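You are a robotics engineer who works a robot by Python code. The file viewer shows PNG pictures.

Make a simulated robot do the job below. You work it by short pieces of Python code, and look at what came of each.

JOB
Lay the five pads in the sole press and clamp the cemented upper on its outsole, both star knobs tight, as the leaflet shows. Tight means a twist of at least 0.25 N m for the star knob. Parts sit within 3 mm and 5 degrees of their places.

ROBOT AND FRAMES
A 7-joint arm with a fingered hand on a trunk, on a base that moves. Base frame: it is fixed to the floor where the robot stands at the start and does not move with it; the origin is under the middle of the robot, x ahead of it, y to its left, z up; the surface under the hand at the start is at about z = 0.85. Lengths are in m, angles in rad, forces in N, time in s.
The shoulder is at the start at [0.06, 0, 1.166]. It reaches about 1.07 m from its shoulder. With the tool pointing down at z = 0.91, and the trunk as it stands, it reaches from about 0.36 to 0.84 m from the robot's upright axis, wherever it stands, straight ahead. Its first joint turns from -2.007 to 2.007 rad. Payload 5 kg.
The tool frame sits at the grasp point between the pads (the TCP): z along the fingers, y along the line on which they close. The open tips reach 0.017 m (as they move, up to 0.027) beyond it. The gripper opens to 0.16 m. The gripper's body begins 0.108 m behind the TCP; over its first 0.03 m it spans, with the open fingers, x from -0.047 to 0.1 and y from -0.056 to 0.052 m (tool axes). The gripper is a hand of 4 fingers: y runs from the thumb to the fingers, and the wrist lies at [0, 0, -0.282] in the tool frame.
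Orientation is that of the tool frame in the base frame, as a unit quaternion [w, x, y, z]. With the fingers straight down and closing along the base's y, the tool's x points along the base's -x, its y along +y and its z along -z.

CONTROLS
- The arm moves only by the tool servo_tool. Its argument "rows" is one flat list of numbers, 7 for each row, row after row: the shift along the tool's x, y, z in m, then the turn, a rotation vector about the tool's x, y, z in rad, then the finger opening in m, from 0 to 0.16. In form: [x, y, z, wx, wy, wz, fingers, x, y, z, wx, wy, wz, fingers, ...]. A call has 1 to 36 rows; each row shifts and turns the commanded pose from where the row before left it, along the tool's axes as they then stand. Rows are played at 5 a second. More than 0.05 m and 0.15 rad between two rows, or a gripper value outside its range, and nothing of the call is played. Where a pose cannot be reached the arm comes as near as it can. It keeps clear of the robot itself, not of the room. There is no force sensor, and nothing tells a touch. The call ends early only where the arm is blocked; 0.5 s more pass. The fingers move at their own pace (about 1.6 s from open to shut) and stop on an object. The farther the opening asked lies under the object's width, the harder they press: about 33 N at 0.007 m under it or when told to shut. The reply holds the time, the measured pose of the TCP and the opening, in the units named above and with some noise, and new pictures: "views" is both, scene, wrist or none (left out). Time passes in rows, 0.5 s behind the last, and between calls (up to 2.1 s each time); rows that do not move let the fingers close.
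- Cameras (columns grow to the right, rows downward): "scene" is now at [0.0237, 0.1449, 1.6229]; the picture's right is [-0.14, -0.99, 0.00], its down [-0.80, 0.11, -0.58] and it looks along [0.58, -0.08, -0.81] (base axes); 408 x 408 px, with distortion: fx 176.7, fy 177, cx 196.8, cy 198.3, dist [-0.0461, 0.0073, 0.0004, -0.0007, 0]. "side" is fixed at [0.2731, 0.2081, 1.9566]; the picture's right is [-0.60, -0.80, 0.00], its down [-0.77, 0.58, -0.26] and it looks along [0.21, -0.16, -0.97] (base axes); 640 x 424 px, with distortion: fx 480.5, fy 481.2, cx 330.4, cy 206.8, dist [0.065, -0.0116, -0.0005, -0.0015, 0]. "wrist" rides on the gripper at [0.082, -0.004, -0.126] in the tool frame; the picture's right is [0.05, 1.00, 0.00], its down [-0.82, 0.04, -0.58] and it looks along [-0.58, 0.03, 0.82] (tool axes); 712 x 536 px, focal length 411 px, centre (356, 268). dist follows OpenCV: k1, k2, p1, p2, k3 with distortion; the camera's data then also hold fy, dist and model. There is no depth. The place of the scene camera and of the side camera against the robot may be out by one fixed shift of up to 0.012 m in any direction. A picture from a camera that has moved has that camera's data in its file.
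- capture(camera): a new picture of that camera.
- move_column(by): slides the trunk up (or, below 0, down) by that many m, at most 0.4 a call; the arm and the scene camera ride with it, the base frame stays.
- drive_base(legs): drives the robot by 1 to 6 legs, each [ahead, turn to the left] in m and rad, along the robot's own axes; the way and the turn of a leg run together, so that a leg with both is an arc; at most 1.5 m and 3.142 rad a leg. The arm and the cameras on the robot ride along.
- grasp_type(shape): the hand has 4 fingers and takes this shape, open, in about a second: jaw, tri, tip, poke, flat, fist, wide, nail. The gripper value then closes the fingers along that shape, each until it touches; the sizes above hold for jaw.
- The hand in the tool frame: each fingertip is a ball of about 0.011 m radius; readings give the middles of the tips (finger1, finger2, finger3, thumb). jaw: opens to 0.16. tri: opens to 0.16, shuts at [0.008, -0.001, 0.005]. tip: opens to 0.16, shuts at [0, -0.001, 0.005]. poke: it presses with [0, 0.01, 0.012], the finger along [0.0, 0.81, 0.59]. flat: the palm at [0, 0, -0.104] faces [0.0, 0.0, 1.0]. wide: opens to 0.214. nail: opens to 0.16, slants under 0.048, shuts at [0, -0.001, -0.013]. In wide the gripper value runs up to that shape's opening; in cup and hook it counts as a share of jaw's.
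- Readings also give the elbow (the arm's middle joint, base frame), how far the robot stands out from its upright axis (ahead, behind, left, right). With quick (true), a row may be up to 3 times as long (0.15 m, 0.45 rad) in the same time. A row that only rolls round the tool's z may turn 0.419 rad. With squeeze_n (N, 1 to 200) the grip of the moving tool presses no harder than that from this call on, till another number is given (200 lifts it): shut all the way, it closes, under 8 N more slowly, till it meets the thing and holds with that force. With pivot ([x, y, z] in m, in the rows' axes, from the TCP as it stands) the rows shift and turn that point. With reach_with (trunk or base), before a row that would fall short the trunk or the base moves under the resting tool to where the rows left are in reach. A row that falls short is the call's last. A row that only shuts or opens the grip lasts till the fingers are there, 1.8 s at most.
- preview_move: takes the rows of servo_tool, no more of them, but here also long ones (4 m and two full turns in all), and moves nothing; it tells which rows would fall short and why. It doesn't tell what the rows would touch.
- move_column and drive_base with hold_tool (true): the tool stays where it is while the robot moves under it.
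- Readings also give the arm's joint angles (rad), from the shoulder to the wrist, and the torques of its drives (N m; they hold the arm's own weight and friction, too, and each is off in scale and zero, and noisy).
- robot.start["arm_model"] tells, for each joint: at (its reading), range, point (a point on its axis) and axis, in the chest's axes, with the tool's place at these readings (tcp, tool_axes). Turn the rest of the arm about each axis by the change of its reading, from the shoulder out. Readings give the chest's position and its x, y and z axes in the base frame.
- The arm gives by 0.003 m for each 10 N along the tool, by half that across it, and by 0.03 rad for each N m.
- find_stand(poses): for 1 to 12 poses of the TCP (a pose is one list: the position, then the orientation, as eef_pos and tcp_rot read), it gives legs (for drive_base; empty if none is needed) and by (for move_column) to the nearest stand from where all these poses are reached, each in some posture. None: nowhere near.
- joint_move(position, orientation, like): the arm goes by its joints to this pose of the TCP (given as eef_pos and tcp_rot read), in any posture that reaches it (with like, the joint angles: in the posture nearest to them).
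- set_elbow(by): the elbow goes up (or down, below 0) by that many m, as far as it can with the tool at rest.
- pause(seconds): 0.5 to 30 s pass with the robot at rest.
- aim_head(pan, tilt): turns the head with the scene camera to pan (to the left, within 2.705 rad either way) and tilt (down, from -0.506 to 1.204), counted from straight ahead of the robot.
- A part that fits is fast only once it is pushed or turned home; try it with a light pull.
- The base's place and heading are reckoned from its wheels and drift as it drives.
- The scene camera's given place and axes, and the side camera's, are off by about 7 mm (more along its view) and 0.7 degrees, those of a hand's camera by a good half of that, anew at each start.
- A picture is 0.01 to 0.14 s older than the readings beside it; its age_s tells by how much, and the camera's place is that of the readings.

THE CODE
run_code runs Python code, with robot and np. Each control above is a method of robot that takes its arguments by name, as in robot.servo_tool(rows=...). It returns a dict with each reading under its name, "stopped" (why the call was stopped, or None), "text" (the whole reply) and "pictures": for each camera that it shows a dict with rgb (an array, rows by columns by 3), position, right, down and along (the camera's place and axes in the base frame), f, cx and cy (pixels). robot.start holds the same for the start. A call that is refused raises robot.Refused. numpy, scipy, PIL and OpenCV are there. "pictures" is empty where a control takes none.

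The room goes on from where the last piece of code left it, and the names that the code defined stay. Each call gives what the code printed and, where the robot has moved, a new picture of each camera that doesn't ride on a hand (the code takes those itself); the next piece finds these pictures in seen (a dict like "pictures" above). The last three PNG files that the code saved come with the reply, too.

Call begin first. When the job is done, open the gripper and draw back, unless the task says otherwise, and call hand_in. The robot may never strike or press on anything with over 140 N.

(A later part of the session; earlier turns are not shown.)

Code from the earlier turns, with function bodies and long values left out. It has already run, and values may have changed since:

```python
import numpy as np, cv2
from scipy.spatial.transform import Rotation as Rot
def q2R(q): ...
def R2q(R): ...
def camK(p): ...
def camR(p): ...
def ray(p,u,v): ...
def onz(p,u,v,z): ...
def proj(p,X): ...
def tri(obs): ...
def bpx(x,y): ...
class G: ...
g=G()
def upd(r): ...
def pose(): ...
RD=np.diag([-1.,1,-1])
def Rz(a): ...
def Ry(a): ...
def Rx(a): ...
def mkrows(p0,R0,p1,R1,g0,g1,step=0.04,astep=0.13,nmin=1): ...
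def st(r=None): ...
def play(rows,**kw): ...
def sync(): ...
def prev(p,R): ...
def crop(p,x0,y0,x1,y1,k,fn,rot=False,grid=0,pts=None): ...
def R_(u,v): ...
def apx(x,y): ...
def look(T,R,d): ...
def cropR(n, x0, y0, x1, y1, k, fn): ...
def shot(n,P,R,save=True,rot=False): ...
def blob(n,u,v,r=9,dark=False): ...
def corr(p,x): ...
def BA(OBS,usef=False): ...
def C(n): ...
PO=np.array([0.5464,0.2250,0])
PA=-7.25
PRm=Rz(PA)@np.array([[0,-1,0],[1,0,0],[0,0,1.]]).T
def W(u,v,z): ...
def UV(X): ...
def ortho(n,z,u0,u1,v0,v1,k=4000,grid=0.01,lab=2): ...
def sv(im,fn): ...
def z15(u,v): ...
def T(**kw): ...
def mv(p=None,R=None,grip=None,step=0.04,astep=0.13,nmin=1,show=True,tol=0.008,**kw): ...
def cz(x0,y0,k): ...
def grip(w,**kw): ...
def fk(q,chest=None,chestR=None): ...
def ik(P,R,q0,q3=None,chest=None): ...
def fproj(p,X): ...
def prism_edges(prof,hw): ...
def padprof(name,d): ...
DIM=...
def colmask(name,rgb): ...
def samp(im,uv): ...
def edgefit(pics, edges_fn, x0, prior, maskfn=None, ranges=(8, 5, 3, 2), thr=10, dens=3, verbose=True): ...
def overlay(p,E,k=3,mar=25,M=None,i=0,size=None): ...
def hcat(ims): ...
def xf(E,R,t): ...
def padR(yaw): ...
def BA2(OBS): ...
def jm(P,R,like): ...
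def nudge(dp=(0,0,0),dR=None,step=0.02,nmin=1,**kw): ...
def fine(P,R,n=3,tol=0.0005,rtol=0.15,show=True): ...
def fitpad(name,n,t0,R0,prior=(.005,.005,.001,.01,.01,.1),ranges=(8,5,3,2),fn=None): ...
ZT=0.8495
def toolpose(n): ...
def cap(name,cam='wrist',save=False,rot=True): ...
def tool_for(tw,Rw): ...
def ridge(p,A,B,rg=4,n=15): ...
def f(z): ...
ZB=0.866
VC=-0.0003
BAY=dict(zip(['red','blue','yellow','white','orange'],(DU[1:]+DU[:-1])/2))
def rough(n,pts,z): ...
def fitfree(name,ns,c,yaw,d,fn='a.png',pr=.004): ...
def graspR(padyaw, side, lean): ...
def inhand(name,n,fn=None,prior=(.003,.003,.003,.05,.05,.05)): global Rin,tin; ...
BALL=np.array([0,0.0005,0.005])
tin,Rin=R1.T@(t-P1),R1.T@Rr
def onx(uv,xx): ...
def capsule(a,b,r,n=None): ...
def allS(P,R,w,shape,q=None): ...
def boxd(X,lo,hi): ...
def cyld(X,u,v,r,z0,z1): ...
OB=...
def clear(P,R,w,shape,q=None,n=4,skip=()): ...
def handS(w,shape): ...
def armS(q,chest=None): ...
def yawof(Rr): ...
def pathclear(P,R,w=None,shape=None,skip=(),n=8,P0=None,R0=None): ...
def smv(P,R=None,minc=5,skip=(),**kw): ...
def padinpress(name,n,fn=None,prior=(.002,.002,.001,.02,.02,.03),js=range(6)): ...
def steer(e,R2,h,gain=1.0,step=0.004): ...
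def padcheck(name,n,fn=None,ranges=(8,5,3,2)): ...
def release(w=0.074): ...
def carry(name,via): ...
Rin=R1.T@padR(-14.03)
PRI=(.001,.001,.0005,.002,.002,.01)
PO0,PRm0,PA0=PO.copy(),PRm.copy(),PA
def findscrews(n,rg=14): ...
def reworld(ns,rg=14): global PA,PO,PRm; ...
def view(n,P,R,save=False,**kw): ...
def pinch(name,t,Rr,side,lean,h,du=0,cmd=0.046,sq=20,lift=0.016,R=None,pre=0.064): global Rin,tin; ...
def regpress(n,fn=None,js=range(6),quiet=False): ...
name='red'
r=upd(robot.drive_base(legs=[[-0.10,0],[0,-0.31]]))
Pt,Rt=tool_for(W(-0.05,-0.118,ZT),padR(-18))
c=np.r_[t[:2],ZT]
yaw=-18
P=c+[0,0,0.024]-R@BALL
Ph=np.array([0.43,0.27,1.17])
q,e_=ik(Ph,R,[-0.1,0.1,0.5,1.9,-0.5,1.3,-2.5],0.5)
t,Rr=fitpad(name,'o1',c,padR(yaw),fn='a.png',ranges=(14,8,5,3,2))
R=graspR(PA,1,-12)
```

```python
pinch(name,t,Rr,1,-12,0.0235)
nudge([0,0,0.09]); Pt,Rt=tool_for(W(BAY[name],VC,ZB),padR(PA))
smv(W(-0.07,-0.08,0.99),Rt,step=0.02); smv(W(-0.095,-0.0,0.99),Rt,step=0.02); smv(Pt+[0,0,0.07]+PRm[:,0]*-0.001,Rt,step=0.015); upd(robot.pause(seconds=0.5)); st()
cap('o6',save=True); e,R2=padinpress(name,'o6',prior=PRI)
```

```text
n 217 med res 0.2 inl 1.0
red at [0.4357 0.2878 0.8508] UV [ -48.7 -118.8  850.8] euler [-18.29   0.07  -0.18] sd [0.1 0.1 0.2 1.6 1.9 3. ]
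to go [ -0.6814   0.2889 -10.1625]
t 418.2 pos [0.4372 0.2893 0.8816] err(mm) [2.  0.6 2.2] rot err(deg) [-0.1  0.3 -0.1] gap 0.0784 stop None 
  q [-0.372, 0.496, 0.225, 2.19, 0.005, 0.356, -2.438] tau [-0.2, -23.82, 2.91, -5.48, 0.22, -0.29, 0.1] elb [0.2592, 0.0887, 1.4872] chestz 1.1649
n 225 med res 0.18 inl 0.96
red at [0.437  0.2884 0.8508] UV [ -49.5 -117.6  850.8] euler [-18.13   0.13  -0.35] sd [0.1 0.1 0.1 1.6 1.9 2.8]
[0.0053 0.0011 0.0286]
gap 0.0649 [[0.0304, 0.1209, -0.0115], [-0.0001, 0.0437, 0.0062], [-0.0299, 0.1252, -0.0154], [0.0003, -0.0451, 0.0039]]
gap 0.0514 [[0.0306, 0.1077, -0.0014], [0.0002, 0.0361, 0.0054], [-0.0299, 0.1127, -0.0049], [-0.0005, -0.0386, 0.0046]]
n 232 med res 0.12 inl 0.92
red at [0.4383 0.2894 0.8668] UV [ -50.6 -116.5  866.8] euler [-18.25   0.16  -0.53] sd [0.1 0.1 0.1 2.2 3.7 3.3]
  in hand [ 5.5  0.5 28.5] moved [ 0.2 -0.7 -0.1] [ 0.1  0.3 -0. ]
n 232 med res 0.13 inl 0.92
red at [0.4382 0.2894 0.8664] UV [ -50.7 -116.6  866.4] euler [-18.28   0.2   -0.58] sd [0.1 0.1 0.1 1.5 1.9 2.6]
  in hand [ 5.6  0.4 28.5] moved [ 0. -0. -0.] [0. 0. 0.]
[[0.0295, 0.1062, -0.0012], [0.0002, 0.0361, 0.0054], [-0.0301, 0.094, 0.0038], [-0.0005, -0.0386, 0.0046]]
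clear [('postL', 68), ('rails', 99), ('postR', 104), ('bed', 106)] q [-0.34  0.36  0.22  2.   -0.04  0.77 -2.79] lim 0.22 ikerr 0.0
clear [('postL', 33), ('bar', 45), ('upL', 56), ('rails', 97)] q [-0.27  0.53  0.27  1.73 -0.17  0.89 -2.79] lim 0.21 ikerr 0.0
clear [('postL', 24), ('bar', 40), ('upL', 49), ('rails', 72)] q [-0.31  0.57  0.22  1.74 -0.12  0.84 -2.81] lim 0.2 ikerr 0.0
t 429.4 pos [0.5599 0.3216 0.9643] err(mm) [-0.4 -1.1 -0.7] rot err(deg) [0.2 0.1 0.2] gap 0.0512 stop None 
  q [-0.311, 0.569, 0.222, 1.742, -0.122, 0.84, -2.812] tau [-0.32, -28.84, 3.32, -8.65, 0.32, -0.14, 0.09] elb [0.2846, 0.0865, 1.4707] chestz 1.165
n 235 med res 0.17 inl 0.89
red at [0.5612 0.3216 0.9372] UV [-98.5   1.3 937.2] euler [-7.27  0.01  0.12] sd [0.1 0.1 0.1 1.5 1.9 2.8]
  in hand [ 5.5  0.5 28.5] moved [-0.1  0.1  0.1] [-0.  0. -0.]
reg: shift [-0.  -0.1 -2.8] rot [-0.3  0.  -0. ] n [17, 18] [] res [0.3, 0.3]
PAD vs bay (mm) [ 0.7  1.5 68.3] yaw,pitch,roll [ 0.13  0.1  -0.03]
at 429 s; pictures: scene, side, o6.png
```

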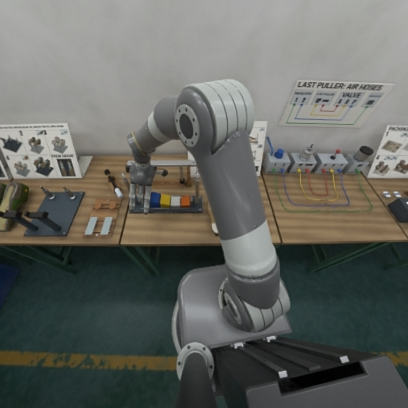

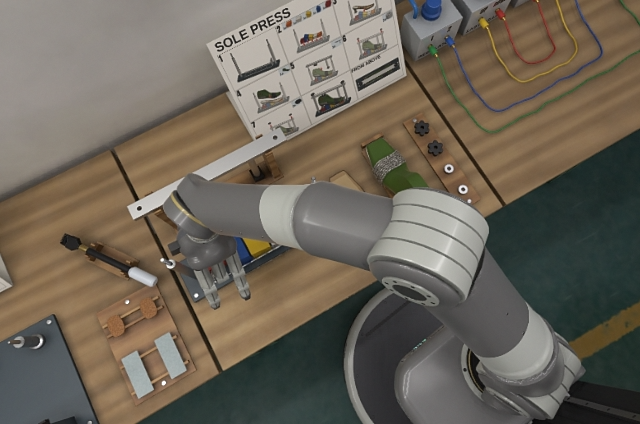

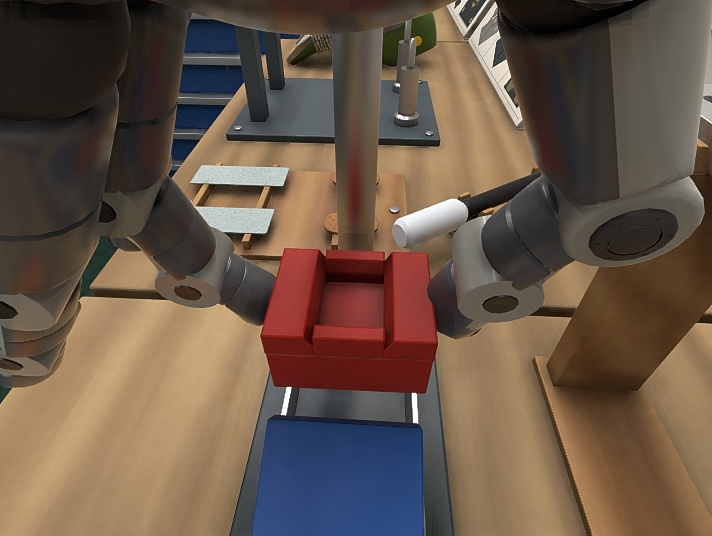

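```python
def padinpress2(name,n,fn=None):
    P1,R1=toolpose(n); t,Rr=P1+R1@tin,R1@Rin; q,z=regpress(n); p=C(n); dR=Rot.from_rotvec(z[3:]).as_matrix()
    t2=q['position']+dR@(t-p['position']); R2=dR@Rr
    e=UV(t2)-[BAY[name],VC,ZB]; print('PAD vs bay (mm)',(e*1e3).round(1),'ypr',Rot.from_matrix(PRm.T@R2).as_euler('zyx',degrees=True).round(2))
    if fn: sv(overlay(q,xf(prism_edges(padprof(name,DIM[name]),DIM[name][1]/2),R2,t2),k=2,mar=90),fn)
    return e,R2
steer(e,R2,0.022,step=0.008); st(); cap('o6'); e,R2=padinpress2(name,'o6')
assert np.abs(e[:2]).max()<0.004
steer(e,R2,0.011); st(); cap('o6'); e,R2=padinpress2(name,'o6','a.png')
```

```text
t 431.5 pos [0.5602 0.3229 0.9175] err(mm) [ 1.3 -0.6 -1.2] rot err(deg) [0.2 0.1 0.2] gap 0.0512 stop None 
  q [-0.309, 0.646, 0.227, 1.758, -0.106, 0.73, -2.784] tau [-0.28, -29.77, 3.61, -8.05, 0.3, -0.09, 0.04] elb [0.3097, 0.0926, 1.4525] chestz 1.165
reg: shift [-0.   0.9 -1.6] rot [-0.4 -0.2 -0.3] n [5, 15] [] res [0.5, 0.2]
PAD vs bay (mm) [-0.8  0.8 21.6] ypr [-0.01  0.05 -0.04]
t 432.9 pos [0.5594 0.3225 0.9086] err(mm) [ 1.3 -0.4  0.5] rot err(deg) [0.2 0.1 0.2] gap 0.0512 stop None 
  q [-0.29, 0.665, 0.251, 1.763, -0.129, 0.705, -2.758] tau [-0.06, -29.66, 3.89, -7.9, 0.27, -0.14, 0.07] elb [0.3151, 0.0878, 1.444] chestz 1.1651
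reg: shift [-0.6 -0.4 -0.9] rot [ 0.4 -0.   0. ] n [11, 12] ['A', 'B'] res [0.4, 0.4, 0.1, 0.6]
PAD vs bay (mm) [-0.6 -0.1 11.4] ypr [0.06 0.12 0.03]
at 433 s; pictures: scene, side, a.png
```

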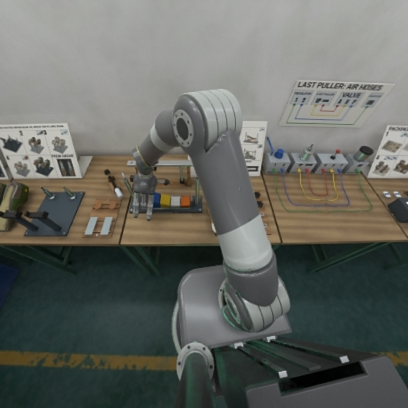

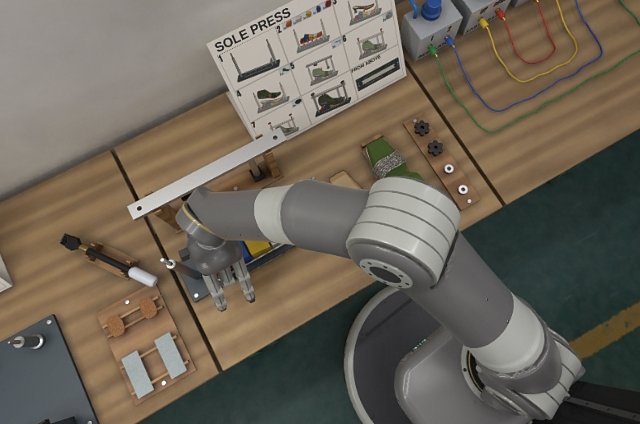

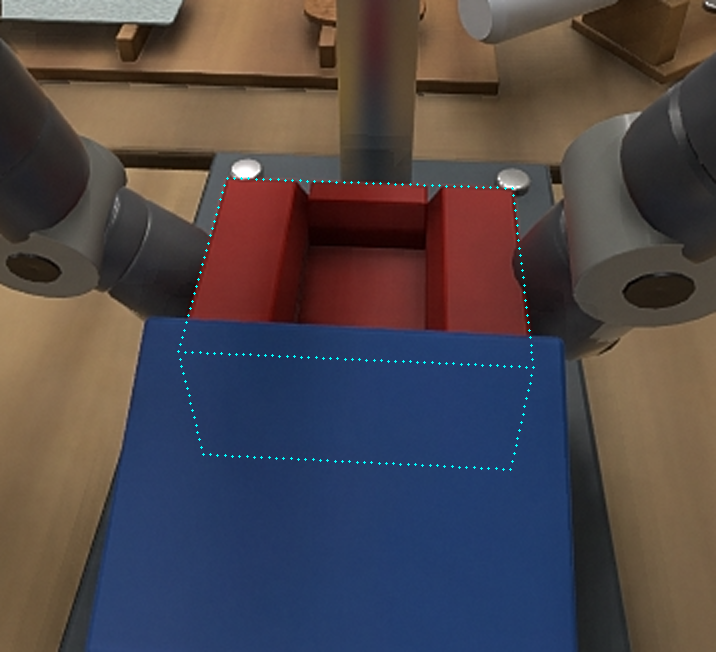

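```python
steer(e,R2,0.005,step=0.002,gain=0.7); st(); cap('o7'); e,R2=padinpress2(name,'o7')
assert np.abs(e[:2]).max()<0.0018
steer(e,R2,0.0005,step=0.002,gain=0.5); st(); cap('o7'); e,R2=padinpress2(name,'o7')
assert e[2]<0.003
release(); nudge([0,0,0.09],step=0.015)
smv(W(-0.04,-0.1,1.0),graspR(PA-10,1,-5)); smv(W(-0.02,-0.11,1.0),Rz(35)@RD)
upd(robot.grasp_type(shape='jaw')); g.grip=0.16
Rf=Rz(PA)@Ry(-12)@RD
smv(W(-0.03,-0.10,0.98),Rf); upd(robot.pause(seconds=0.5)); cap('f1',save=True)
for nm in ['red','blue','yellow','white']: padcheck(nm,'f1',ranges=(4,3,2))
q,z=regpress('f1'); E=sum([xf(prism_edges(padprof(nm,DIM[nm]),.0289),PRm,W(BAY[nm],VC,ZB)) for nm in BAY],[]); sv(overlay(q,E,k=3,mar=20),'a.png')
```

```text
t 434.7 pos [0.558  0.3232 0.9009] err(mm) [-0.1  0.7 -0.8] rot err(deg) [0.2 0.1 0.2] gap 0.0512 stop None 
  q [-0.29, 0.675, 0.251, 1.765, -0.129, 0.689, -2.752] tau [-0.27, -29.46, 4.06, -7.73, 0.27, -0.11, 0.06] elb [0.3177, 0.0863, 1.4439] chestz 1.1651
reg: shift [-1.   0.3 -1.2] rot [ 0.2 -0.2 -0.8] n [11, 7] ['A', 'B'] res [0.4, 0.4, 0.0, 0.6]
PAD vs bay (mm) [-0.7 -0.9  5.4] ypr [ 0.12  0.05 -0.05]
t 435.9 pos [0.5594 0.3224 0.8973] err(mm) [0.9 0.3 0.5] rot err(deg) [0.2 0.1 0.1] gap 0.0512 stop None 
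  q [-0.288, 0.684, 0.253, 1.766, -0.127, 0.679, -2.751] tau [0.52, -28.69, 2.96, -6.87, 0.01, 0.08, 0.02] elb [0.3198, 0.0869, 1.4453] chestz 1.1651
code62:21: RuntimeWarning: divide by zero encountered in scalar divide
  sol=least_squares(lambda z:np.concatenate([r*(3/np.sqrt(len(r))) for r in res(z)]+[z/np.array([.0012,.0012,.0008]+[.0015]*3)]),np.zeros(6),x_scale=.001,loss='soft_l1',f_scale=1.5)
numpy/_core/fromnumeric.py:3860: RuntimeWarning: Mean of empty slice.
  return _methods._mean(a, axis=axis, dtype=dtype,
numpy/_core/_methods.py:144: RuntimeWarning: invalid value encountered in scalar divide
  ret = ret.dtype.type(ret / rcount)
reg: shift [0.3 0.  0.1] rot [ 0.  -0.1  0.1] n [17, 0] ['A', 'B'] res [0.4, nan, 0.1, 0.1]
PAD vs bay (mm) [ 0.7 -0.3  1.1] ypr [ 0.15  0.1  -0.05]
gap 0.0729 [[0.0296, 0.123, -0.0135], [0.0004, 0.0473, 0.0066], [-0.03, 0.1246, -0.0155], [-0.0002, -0.0489, 0.0044]]
clear [('postL', 29), ('bar', 42), ('upL', 51), ('rails', 96)] q [-0.33  0.3   0.28  2.04 -0.27  0.86 -2.44] lim 0.52 ikerr 0.0
clear [('postL', 96), ('rails', 110), ('postR', 111), ('bed', 117)] q [-0.39  0.3   0.23  2.04 -0.34  0.95 -1.76] lim 0.52 ikerr 0.0
clear [('postL', 55), ('toestop', 88), ('postR', 94), ('rails', 99)] q [-0.59  0.28  0.1   2.15 -0.5   0.69 -0.67] lim 0.42 ikerr 0.0
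reg: shift [ 1.2 -0.6  1.3] rot [-1.2 -0.4  0.2] n [8] ['A', 'D', 'E'] res [0.3, 0.1, 0.2, 0.2]
n 85 med res 0.07 inl 0.94
SEATED? red [ 0.8  0.6 -0. ] [ 0.5 -0.1 -0. ] sd [0.7 1.3 1.1] [0.4 0.7 0.4]
reg: shift [ 1.2 -0.6  1.3] rot [-1.2 -0.4  0.2] n [8] ['A', 'D', 'E'] res [0.3, 0.1, 0.2, 0.2]
n 122 med res 0.23 inl 0.9
SEATED? blue [ 1.2  1.8 -1.4] [-0.  -0.1 -1.1] sd [0.4 1.  0.6] [0.3 0.5 0.4]
reg: shift [ 1.2 -0.6  1.3] rot [-1.2 -0.4  0.2] n [8] ['A', 'D', 'E'] res [0.3, 0.1, 0.2, 0.2]
n 103 med res 0.11 inl 0.98
SEATED? yellow [-0.5 -0.   0.4] [-0.   1.5 -0.1] sd [0.4 1.2 1. ] [0.4 0.6 0.4]
reg: shift [ 1.2 -0.6  1.3] rot [-1.2 -0.4  0.2] n [8] ['A', 'D', 'E'] res [0.3, 0.1, 0.2, 0.2]
n 91 med res 0.17 inl 0.96
SEATED? white [-1.4 -3.7  4.1] [-1.1 -1.  -0.5] sd [0.6 1.2 1.2] [0.5 0.9 0.6]
reg: shift [ 1.2 -0.6  1.3] rot [-1.2 -0.4  0.2] n [8] ['A', 'D', 'E'] res [0.3, 0.1, 0.2, 0.2]
at 447 s; pictures: scene, side, f1.png, a.png
```

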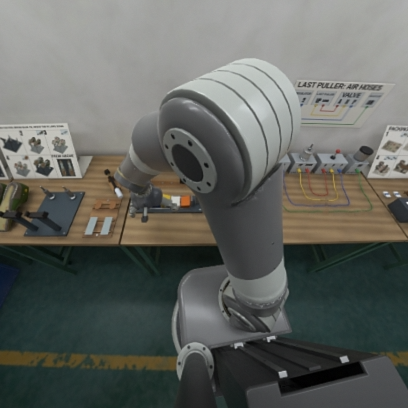

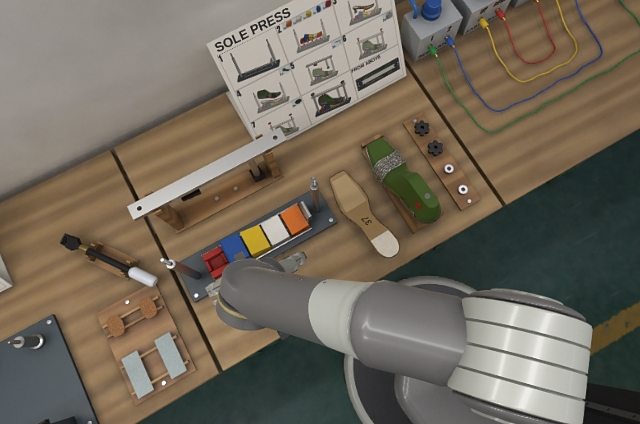

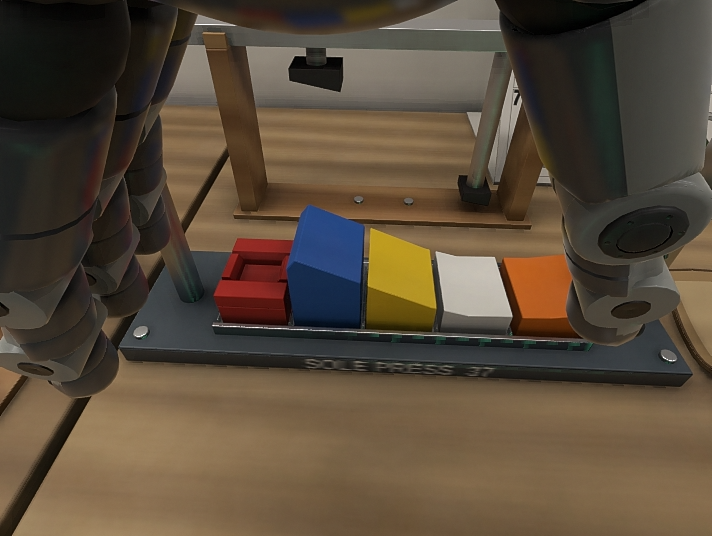

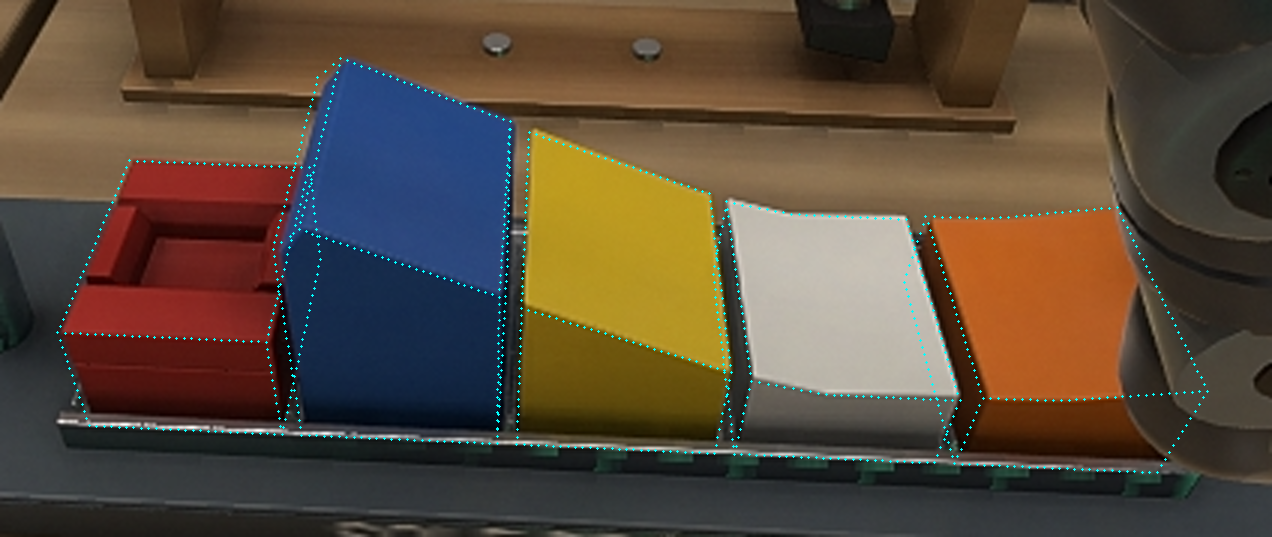

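```python
OB['pads']=lambda X:np.minimum(boxd(X,[-.122,-.03,.8],[.12,.03,.898]),boxd(X,[-.073,-.03,.8],[.022,.03,.93]))
grip(0.12)
smv([0.41,0.22,1.0],Rz(-60)@RD)
smv([0.41,0.12,0.94],Rz(-97)@Ry(-22)@RD); upd(robot.pause(seconds=0.5)); cap('v3',save=True)
smv([0.405,0.04,1.06],Rz(-97)@RD); upd(robot.pause(seconds=0.5)); cap('v2',save=True)
smv([0.40,0.0,1.14],Rz(-97)@RD); 
smv([0.43,-0.06,1.13],Rz(-7)@Ry(18)@RD,grip=0.16); upd(robot.pause(seconds=0.5)); cap('v1',save=True); st()
```

```text
gap 0.1184 [[0.0299, 0.0698, 0.0055], [0.0, 0.0703, 0.0058], [-0.0303, 0.0693, 0.006], [0.0002, -0.0727, 0.0044]]
clear [('pads', 53), ('postL', 59), ('rails', 99), ('bed', 103)] q [-0.63  0.19 -0.08  2.19 -0.21  0.89 -0.22] lim 0.38 ikerr 0.0
clear [('postR', 14), ('toestop', 16), ('pads', 20), ('rails', 38)] q [-0.76  0.39 -0.23  2.19 -0.55  0.97  0.62] lim 0.38 ikerr 0.0
clear [('postR', 7), ('toestop', 16), ('pads', 20), ('rails', 38)] q [-0.55 -0.07 -0.42  2.3  -0.32  1.06 -0.01] lim 0.24 ikerr 0.0
clear [('postR', 10), ('upper', 93), ('sole', 113), ('toestop', 126)] q [-0.61 -0.22 -0.54  2.19 -0.5   1.35 -0.12] lim 0.09 ikerr 0.0
clear [('postR', 52), ('upper', 95), ('sole', 174), ('bar', 182)] q [-0.38  0.17 -0.59  1.9  -0.45  1.7  -2.2 ] lim 0.48 ikerr 0.0
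t 460.0 pos [ 0.4312 -0.0605  1.1295] err(mm) [ 1.2 -0.5 -0.5] rot err(deg) [-0.1 -0.   0. ] gap 0.1599 stop None 
  q [-0.59, 0.206, -0.834, 1.902, -0.407, 1.696, -2.257] tau [-0.11, -15.89, -1.08, -9.09, -0.02, 0.38, 0.04] elb [0.1616, 0.0355, 1.542] chestz 1.1653
at 460 s; pictures: scene, side, v3.png, v2.png, v1.png
```

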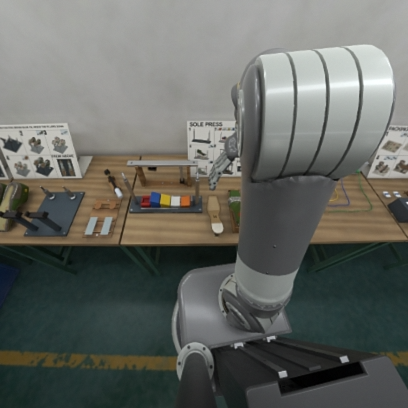

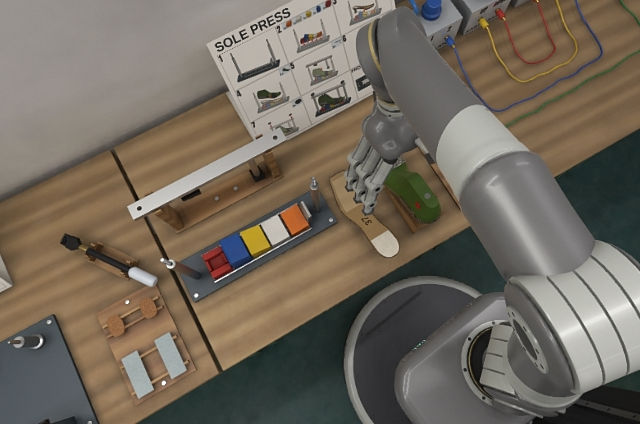

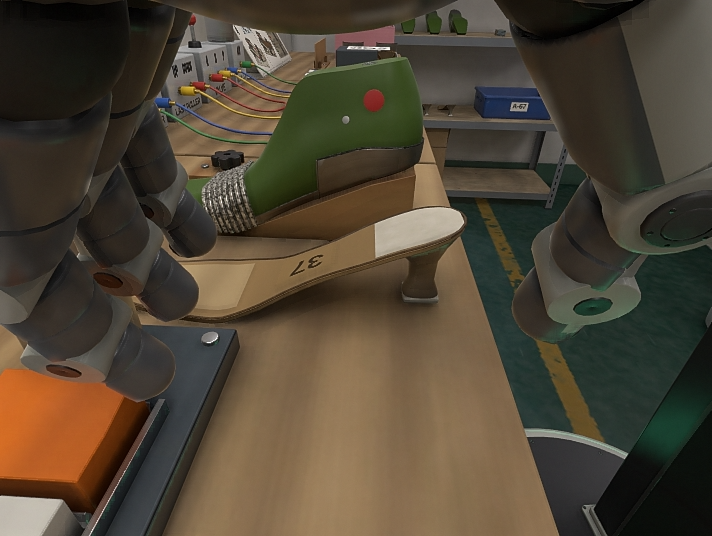

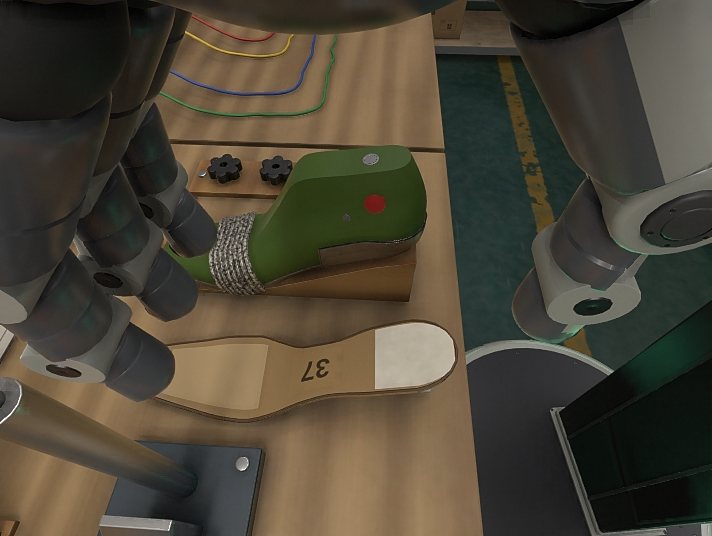

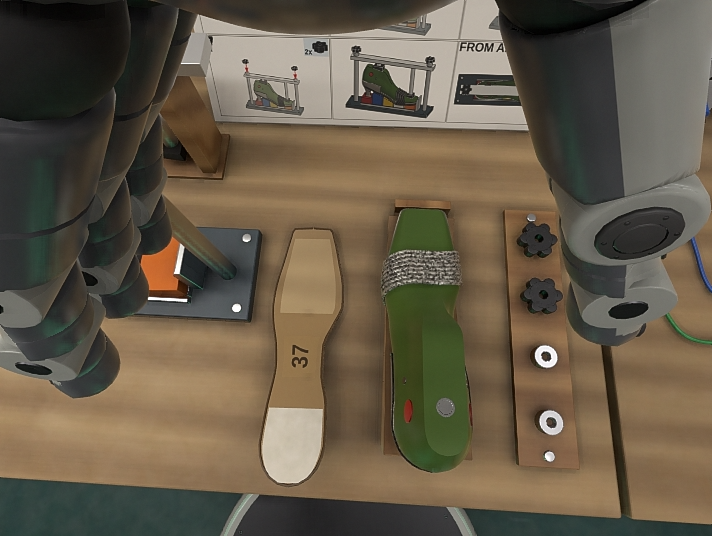

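```python
def gcrop(n,x0,y0,x1,y1,k,grid=20,pts=None):
    im=np.ascontiguousarray(cv2.resize(g.pics[n]['rgb'][::-1,::-1][y0:y1,x0:x1],None,fx=k,fy=k,interpolation=cv2.INTER_CUBIC))
    if pts is not None:
        for u,v in pts:
            u,v=R_(u,v); cv2.circle(im,(int((u-x0+.5)*k),int((v-y0+.5)*k)),1,(0,255,255),-1)
    return im
sv(gcrop('v3',150,190,480,340,5),'a.png'); sv(gcrop('v2',150,305,480,435,5),'b.png'); sv(gcrop('v1',245,215,360,495,5),'c.png')
```

```text
at 460 s; pictures: a.png, b.png, c.png
```

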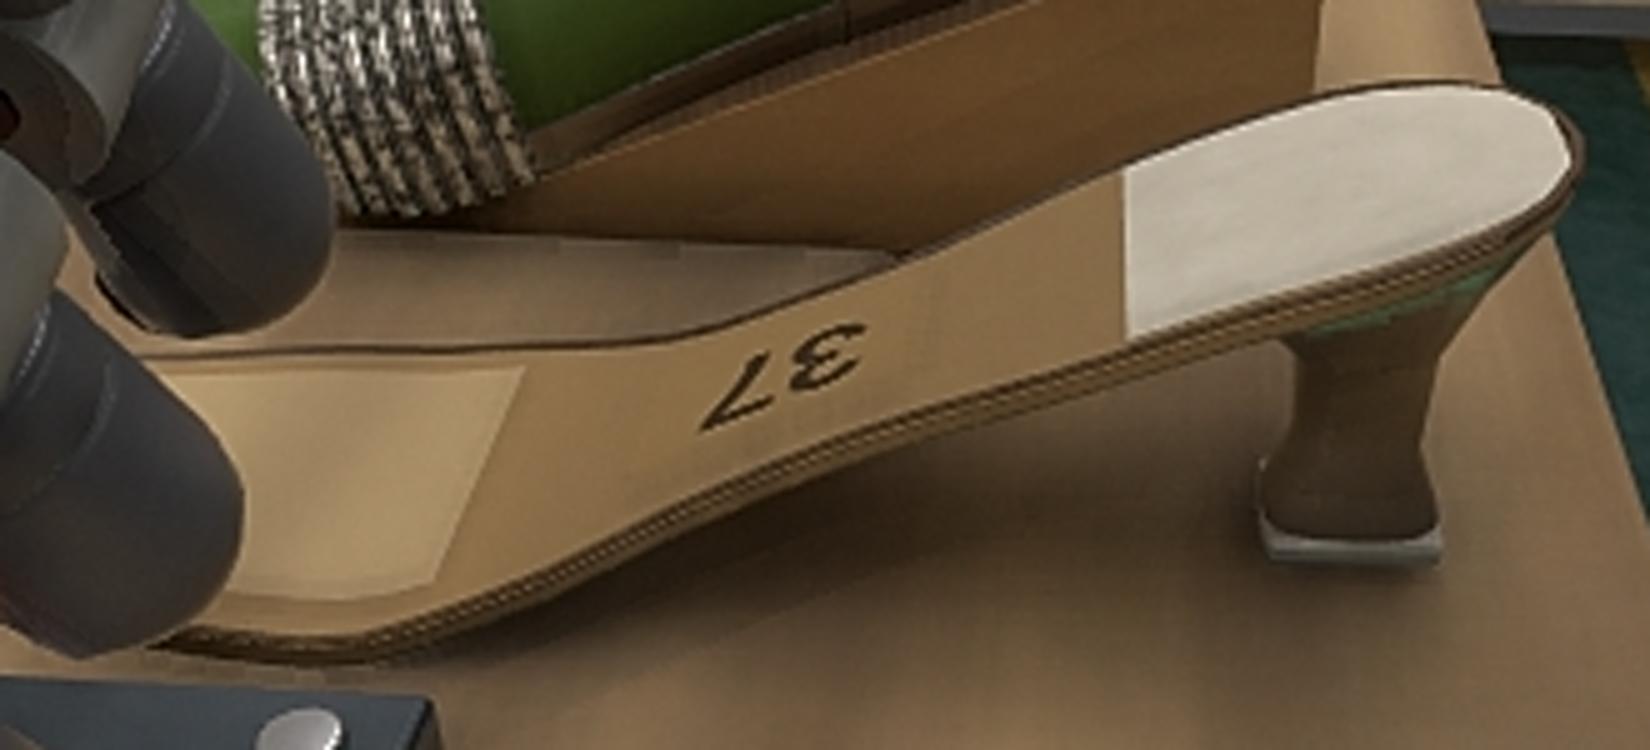

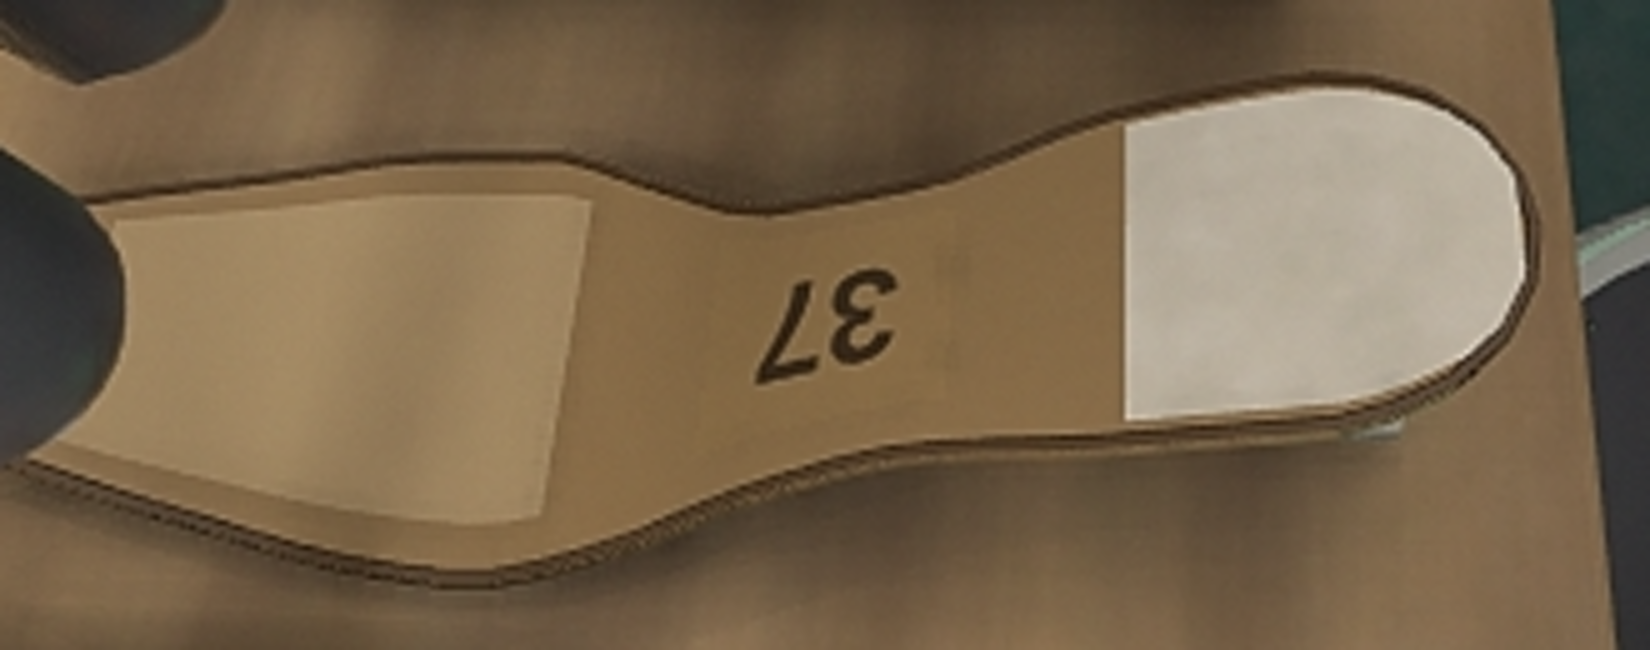

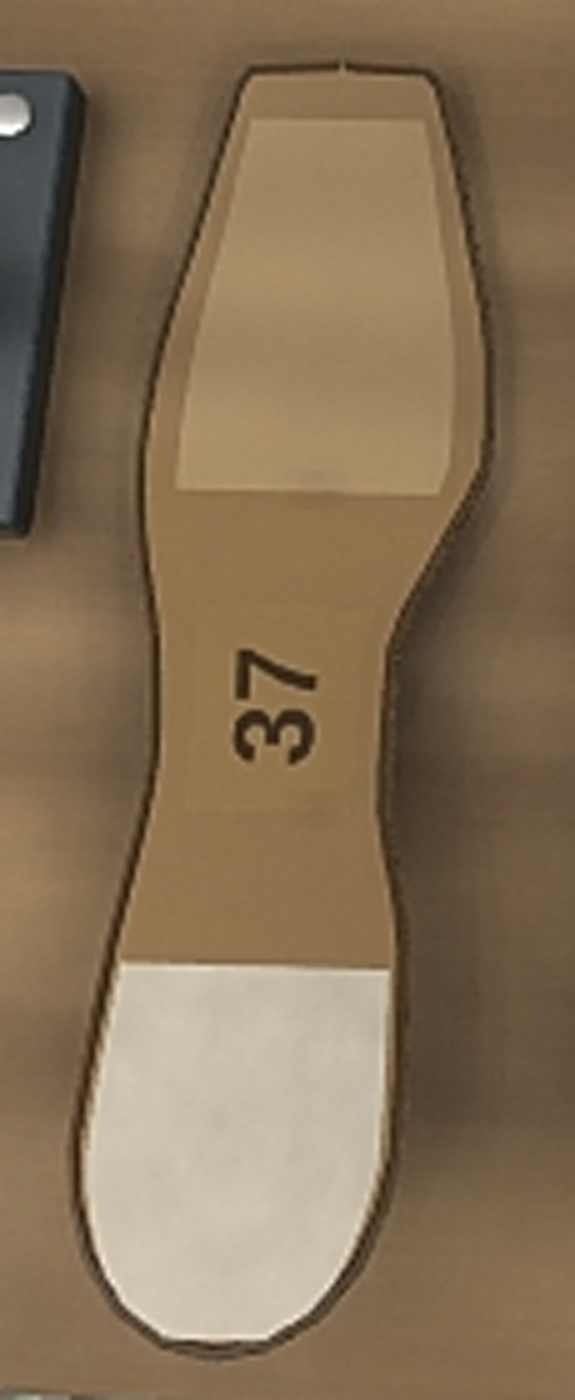

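```python
def Cold(n):
    p=dict(C(n)); D=PRm@PRm0.T; p['position']=PO+D@(p['position']-PO0)
    for k in('right','down','along'): p[k]=D@p[k]
    return p
cs={'v3':cz(150,190,5),'v2':cz(150,305,5),'v1':cz(245,215,5)}
Cv={n:regpress(n)[0] for n in cs}
SF={}
for k,d in dict(WL=((1128,342),(1126,420),(121,963)),WR=((1124,172),(1126,126),(389,969)),FL=((433,582),(541,516),(176,490)),FR=((526,367),(591,201),(439,495)),S7=((699,432),(755,384),(235,648)),BL=((1570,165),(1525,275),(163,1336)),BR=((1552,110),(1513,175),(268,1338))).items():
    X,e=tri([(Cv[n],*cs[n](*uv)) for n,uv in zip(cs,d)]); SF[k]=X; print(k,X,e)
for k,uv in dict(hF=(1272,560),hB=(1440,563)).items(): SF[k]=onz(Cv['v3'],*cs['v3'](*uv),ZT); print(k,SF[k])
sv(np.vstack([gcrop('lg1',180,395,440,500,5),gcrop('g3',270,75,530,185,5)]),'a.png')
sv(gcrop('p4',545,330,712,520,5),'b.png')
```

```text
reg: shift [-0.5 -1.7 -0.6] rot [ 0.5  0.4 -0.3] n [] ['D'] res [0.1]
reg: shift [-0.2 -1.2 -0.4] rot [-0.8  0.9  1.4] n [5] ['D', 'G'] res [0.4, 0.3, 0.4]
reg: shift [ 0.1 -0.7  0.2] rot [-0.2  0.4  1.3] n [28, 10] ['C', 'D', 'G'] res [0.6, 0.2, 0.3, 0.4, 0.2]
WL [0.3887 0.0207 0.8949] [[0.1, 0.1], [-0.1, -0.1], [-0.1, -0.0]]
WR [ 0.3841 -0.0263  0.8946] [[0.4, -0.1], [-0.1, 0.1], [0.1, -0.2]]
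FL [0.4806 0.0167 0.8572] [[-0.2, -0.1], [-0.2, 0.1], [0.1, 0.3]]
FR [ 0.4755 -0.0376  0.8568] [[0.0, -0.1], [-0.4, 0.3], [0.2, 0.3]]
S7 [0.4452 0.0029 0.8711] [[0.1, 0.1], [-0.1, -0.2], [-0.1, -0.0]]
BL [0.3318 0.0105 0.9133] [[0.3, 0.2], [-0.1, -0.4], [-0.2, -0.2]]
BR [ 0.3299 -0.0056  0.9129] [[1.1, -0.4], [-0.3, 0.5], [0.5, -0.7]]
hF [0.3645 0.0083 0.8495]
hB [0.3404 0.0104 0.8495]
at 460 s; pictures: a.png, b.png
```

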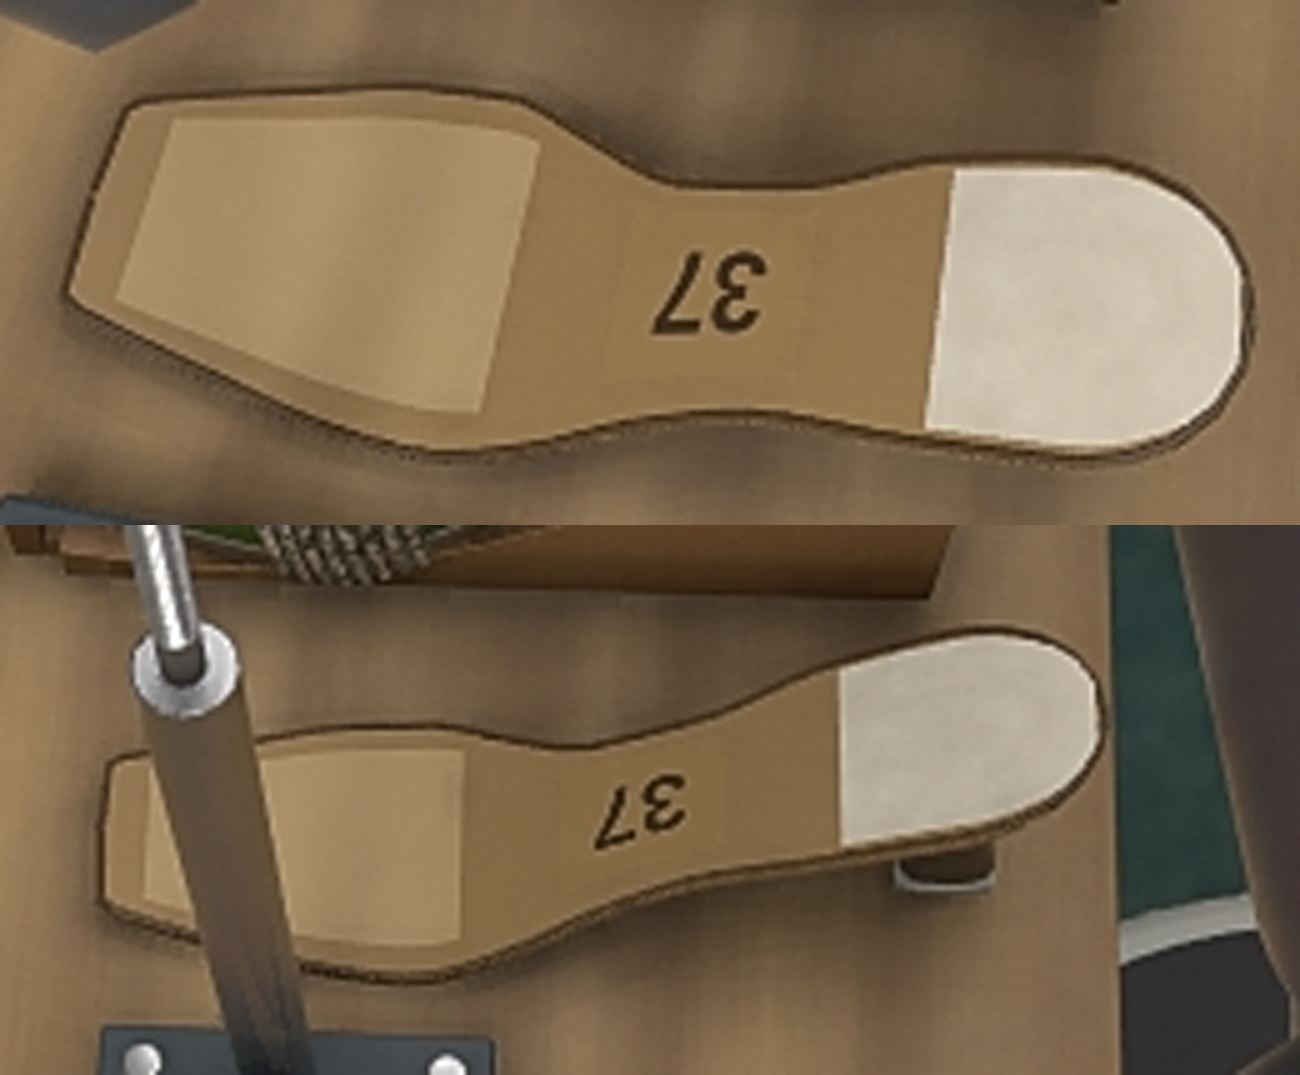

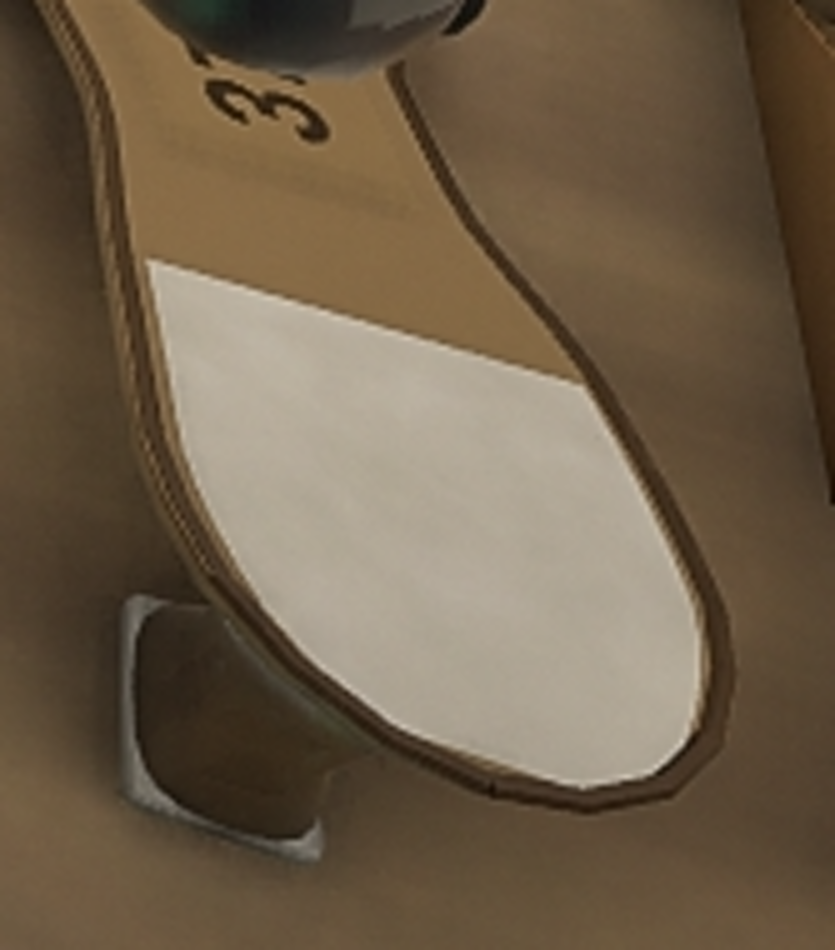

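```python
L1=Cold('lg1'); l1=cz(180,395,5); P4=Cold('p4'); p4=cz(545,330,5)
print('check',[(k,(fproj(L1,SF[k])-l1(*uv)).round(1)) for k,uv in dict(WL=(925,428),WR=(955,170),FL=(480,412),FR=(541,143)).items()],(fproj(P4,SF['WL'])-p4(146,259)).round(1),(fproj(P4,SF['WR'])-p4(584,385)).round(1))
for k,(a,b) in dict(TL=((66,293),(248,69)),TR=((131,102),(437,72)),TC=((92,192),(342,62)),GL=((116,299),(251,119)),GR=((173,121),(423,119))).items():
    X,e=tri([(L1,*l1(*a)),(Cv['v1'],*cs['v1'](*b))]); SF[k]=X; print(k,X,e)
for k,uv in dict(h1=(122,600),h2=(122,798),h3=(322,858)).items(): SF[k]=onz(P4,*p4(*uv),ZT+(0.003 if k=='h1' else 0.001)); print(k,SF[k])
d=(SF['WL']-SF['WR'])+(SF['FL']-SF['FR'])+(SF['GL']-SF['GR']); ang=np.degrees(np.arctan2(d[1],d[0]))-90; print('axis by cross lines',ang)
d=(SF['TL']+SF['TR']-SF['BL']-SF['BR']); print('axis heel-toe',np.degrees(np.arctan2(d[1],d[0])))
SR0=Rz(ang); SO=(SF['BL']+SF['BR'])/2; SO[2]=ZT
SL={k:SR0.T@(v-SO) for k,v in SF.items()}
for k,v in SL.items(): print(k,(v*1e3).round(1))
def zs(x): return np.interp(x,[-.005,0,.0558,.1145,.148,.17,.2,.24],[.0645,.0636,.0452,.0216,.0075,.0045,.0055,.0115])
def orthoS(p,O,R,zf,x0=-.02,x1=.26,y0=-.05,y1=.05,k=5500):
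    X,Y=np.meshgrid(np.arange(x0,x1,1/k),np.arange(y1,y0,-1/k)); uv=fproj(p,np.stack([X,Y,zf(X)],-1)@R.T+O); im=np.ascontiguousarray(cv2.remap(p['rgb'],uv[...,0].astype('f4'),uv[...,1].astype('f4'),cv2.INTER_CUBIC))
    for i in range(int(np.ceil(x0*100)),int(x1*100)+1):
        if i%2==0: cv2.putText(im,str(i*10),(int((i/100-x0)*k)-10,12),0,.4,(0,255,255),1)
        for j in range(int(np.ceil(y0*100)),int(y1*100)+1): cv2.circle(im,(int(round((i/100-x0)*k)),int(round((y1-j/100)*k))),1,(0,255,255) if j else (255,0,255),-1)
    return im
sv(np.vstack([orthoS(p,SO,SR0,zs) for p in (Cv['v1'],L1)]),'a.png')
```

```text
check [('WL', array([-1.1,  1.4])), ('WR', array([-0.8,  1.3])), ('FL', array([-0.7,  1.1])), ('FR', array([-0.6,  1.2]))] [-0.2 -2.3] [ 0.4 -2.6]
TL [ 0.5727 -0.0012  0.8582] [[0.0, 0.0], [0.0, -0.0]]
TR [ 0.5708 -0.0424  0.8529] [[0.1, 0.0], [0.0, -0.1]]
TC [ 0.5728 -0.0219  0.8575] [[0.1, 0.0], [0.0, -0.1]]
GL [ 0.5626 -0.001   0.8547] [[-0.3, -0.1], [-0.0, 0.3]]
GR [ 0.5602 -0.0387  0.8526] [[-0.1, -0.0], [-0.0, 0.1]]
h1 [0.3663 0.0107 0.8525]
h2 [0.3427 0.0122 0.8505]
h3 [ 0.3416 -0.0103  0.8505]
axis by cross lines -5.001941752925816
axis heel-toe -5.755322871684737
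WL [56.  23.3 45.4]
WR [ 55.5 -24.   45.1]
FL [148.   27.2   7.7]
FR [147.6 -27.3   7.3]
S7 [113.8  10.4  21.6]
BL [ 0.2  8.1 63.8]
BR [-0.2 -8.1 63.4]
hF [33.   8.8  0. ]
hB [8.8 8.7 0. ]
TL [241.2  17.4   8.7]
TR [242.9 -23.8   3.4]
TC [243.2  -3.1   8. ]
GL [231.2  16.7   5.2]
GR [232.  -21.    3.1]
h1 [34.6 11.3  3. ]
h2 [11.  10.7  1. ]
h3 [ 11.8 -11.7   1. ]
at 460 s; pictures: a.png
```

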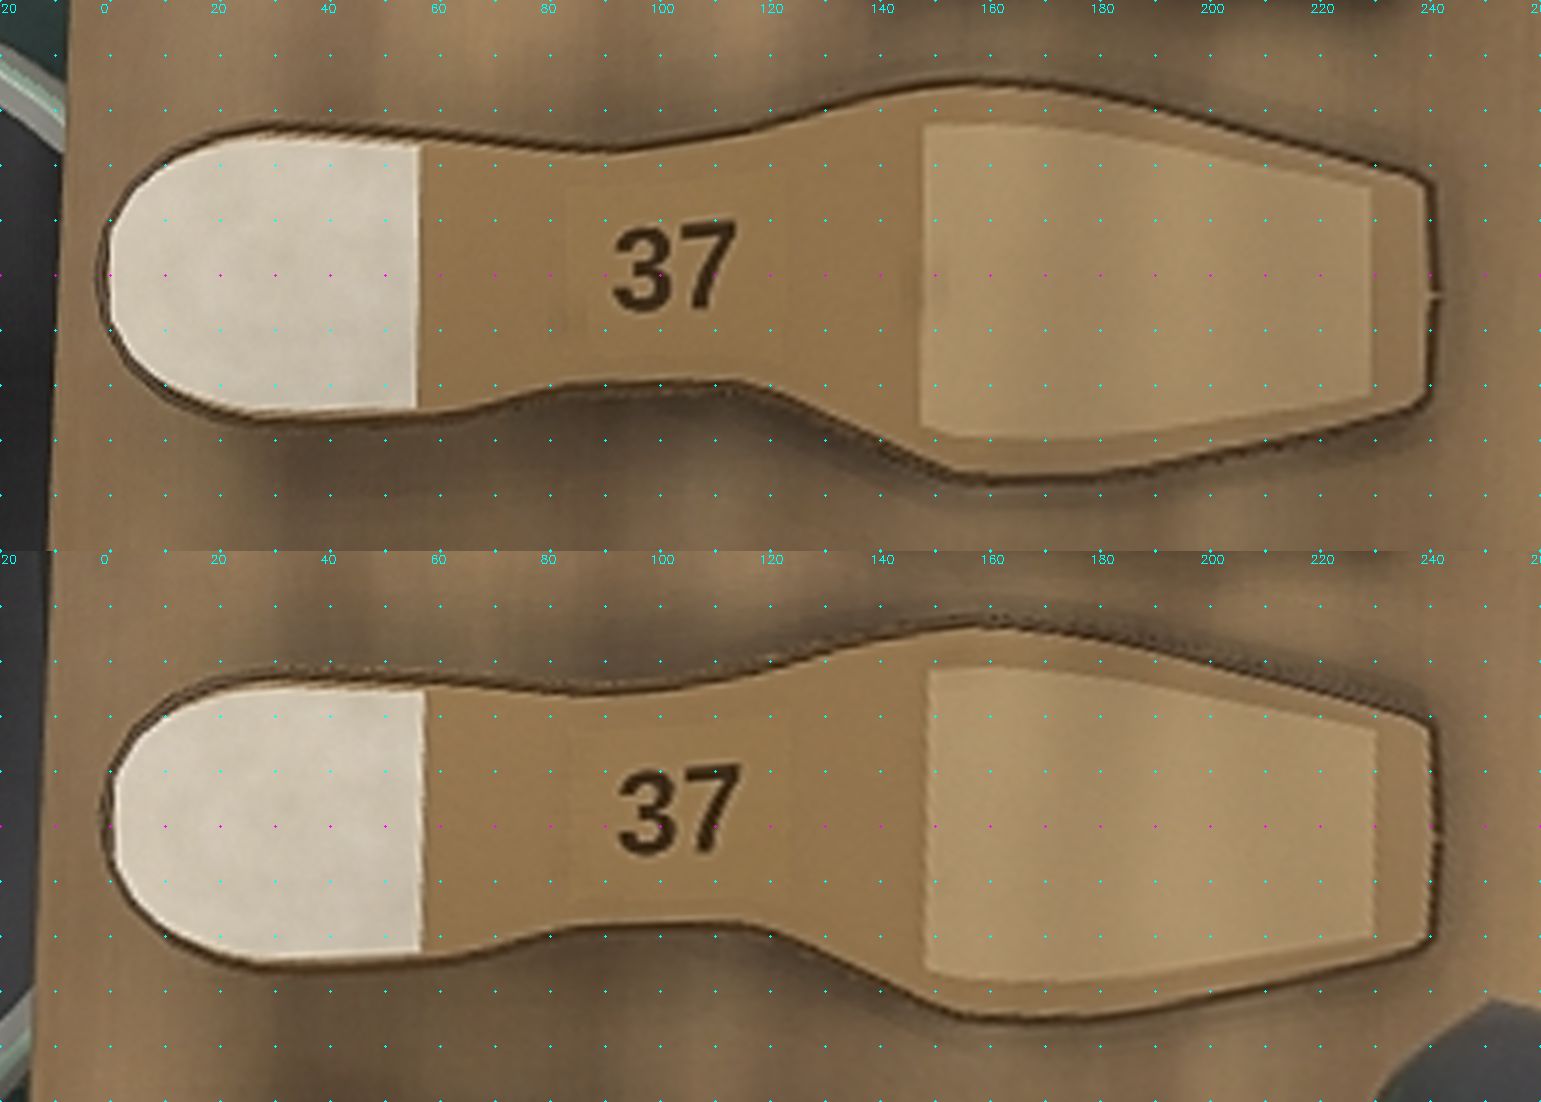

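```python
SR0=Rz(-5.55); SL={k:SR0.T@(v-SO) for k,v in SF.items()}
def tipsoverlay(n,tips):
    p=C(n); P1,R1=toolpose(n); pts=[]
    for t_ in tips:
        c_=P1+R1@t_; w=c_-p['position']; w/=np.linalg.norm(w); a=np.cross(w,[0,0,1]); a/=np.linalg.norm(a); b=np.cross(w,a)
        pts+=[fproj(p,c_+0.011*(np.cos(h)*a+np.sin(h)*b)) for h in np.linspace(0,6.28,40)]
    return pts
a=gcrop('o7',170,200,540,370,3,pts=tipsoverlay('o7',[[0,0.0361,0.0057],[0,-0.0386,0.004]]))
b=gcrop('v1',20,190,200,410,3,pts=tipsoverlay('v1',[[0.03,0.0905,0.006],[0,0.09,0.006],[-0.03,0.09,0.006]])); c_=gcrop('v1',540,190,700,410,3,pts=tipsoverlay('v1',[[0,-0.092,0.004]]))
b=hcat([b,c_]); sv(np.vstack([a,np.pad(b,((0,0),(0,a.shape[1]-b.shape[1]),(0,0)))]),'a.png')
sv(np.vstack([gcrop('v3',170,40,450,245,4),gcrop('v2',160,135,440,310,4)]),'b.png'); sv(gcrop('v1',370,190,490,485,4),'c.png')
```

```text
at 460 s; pictures: a.png, b.png, c.png
```

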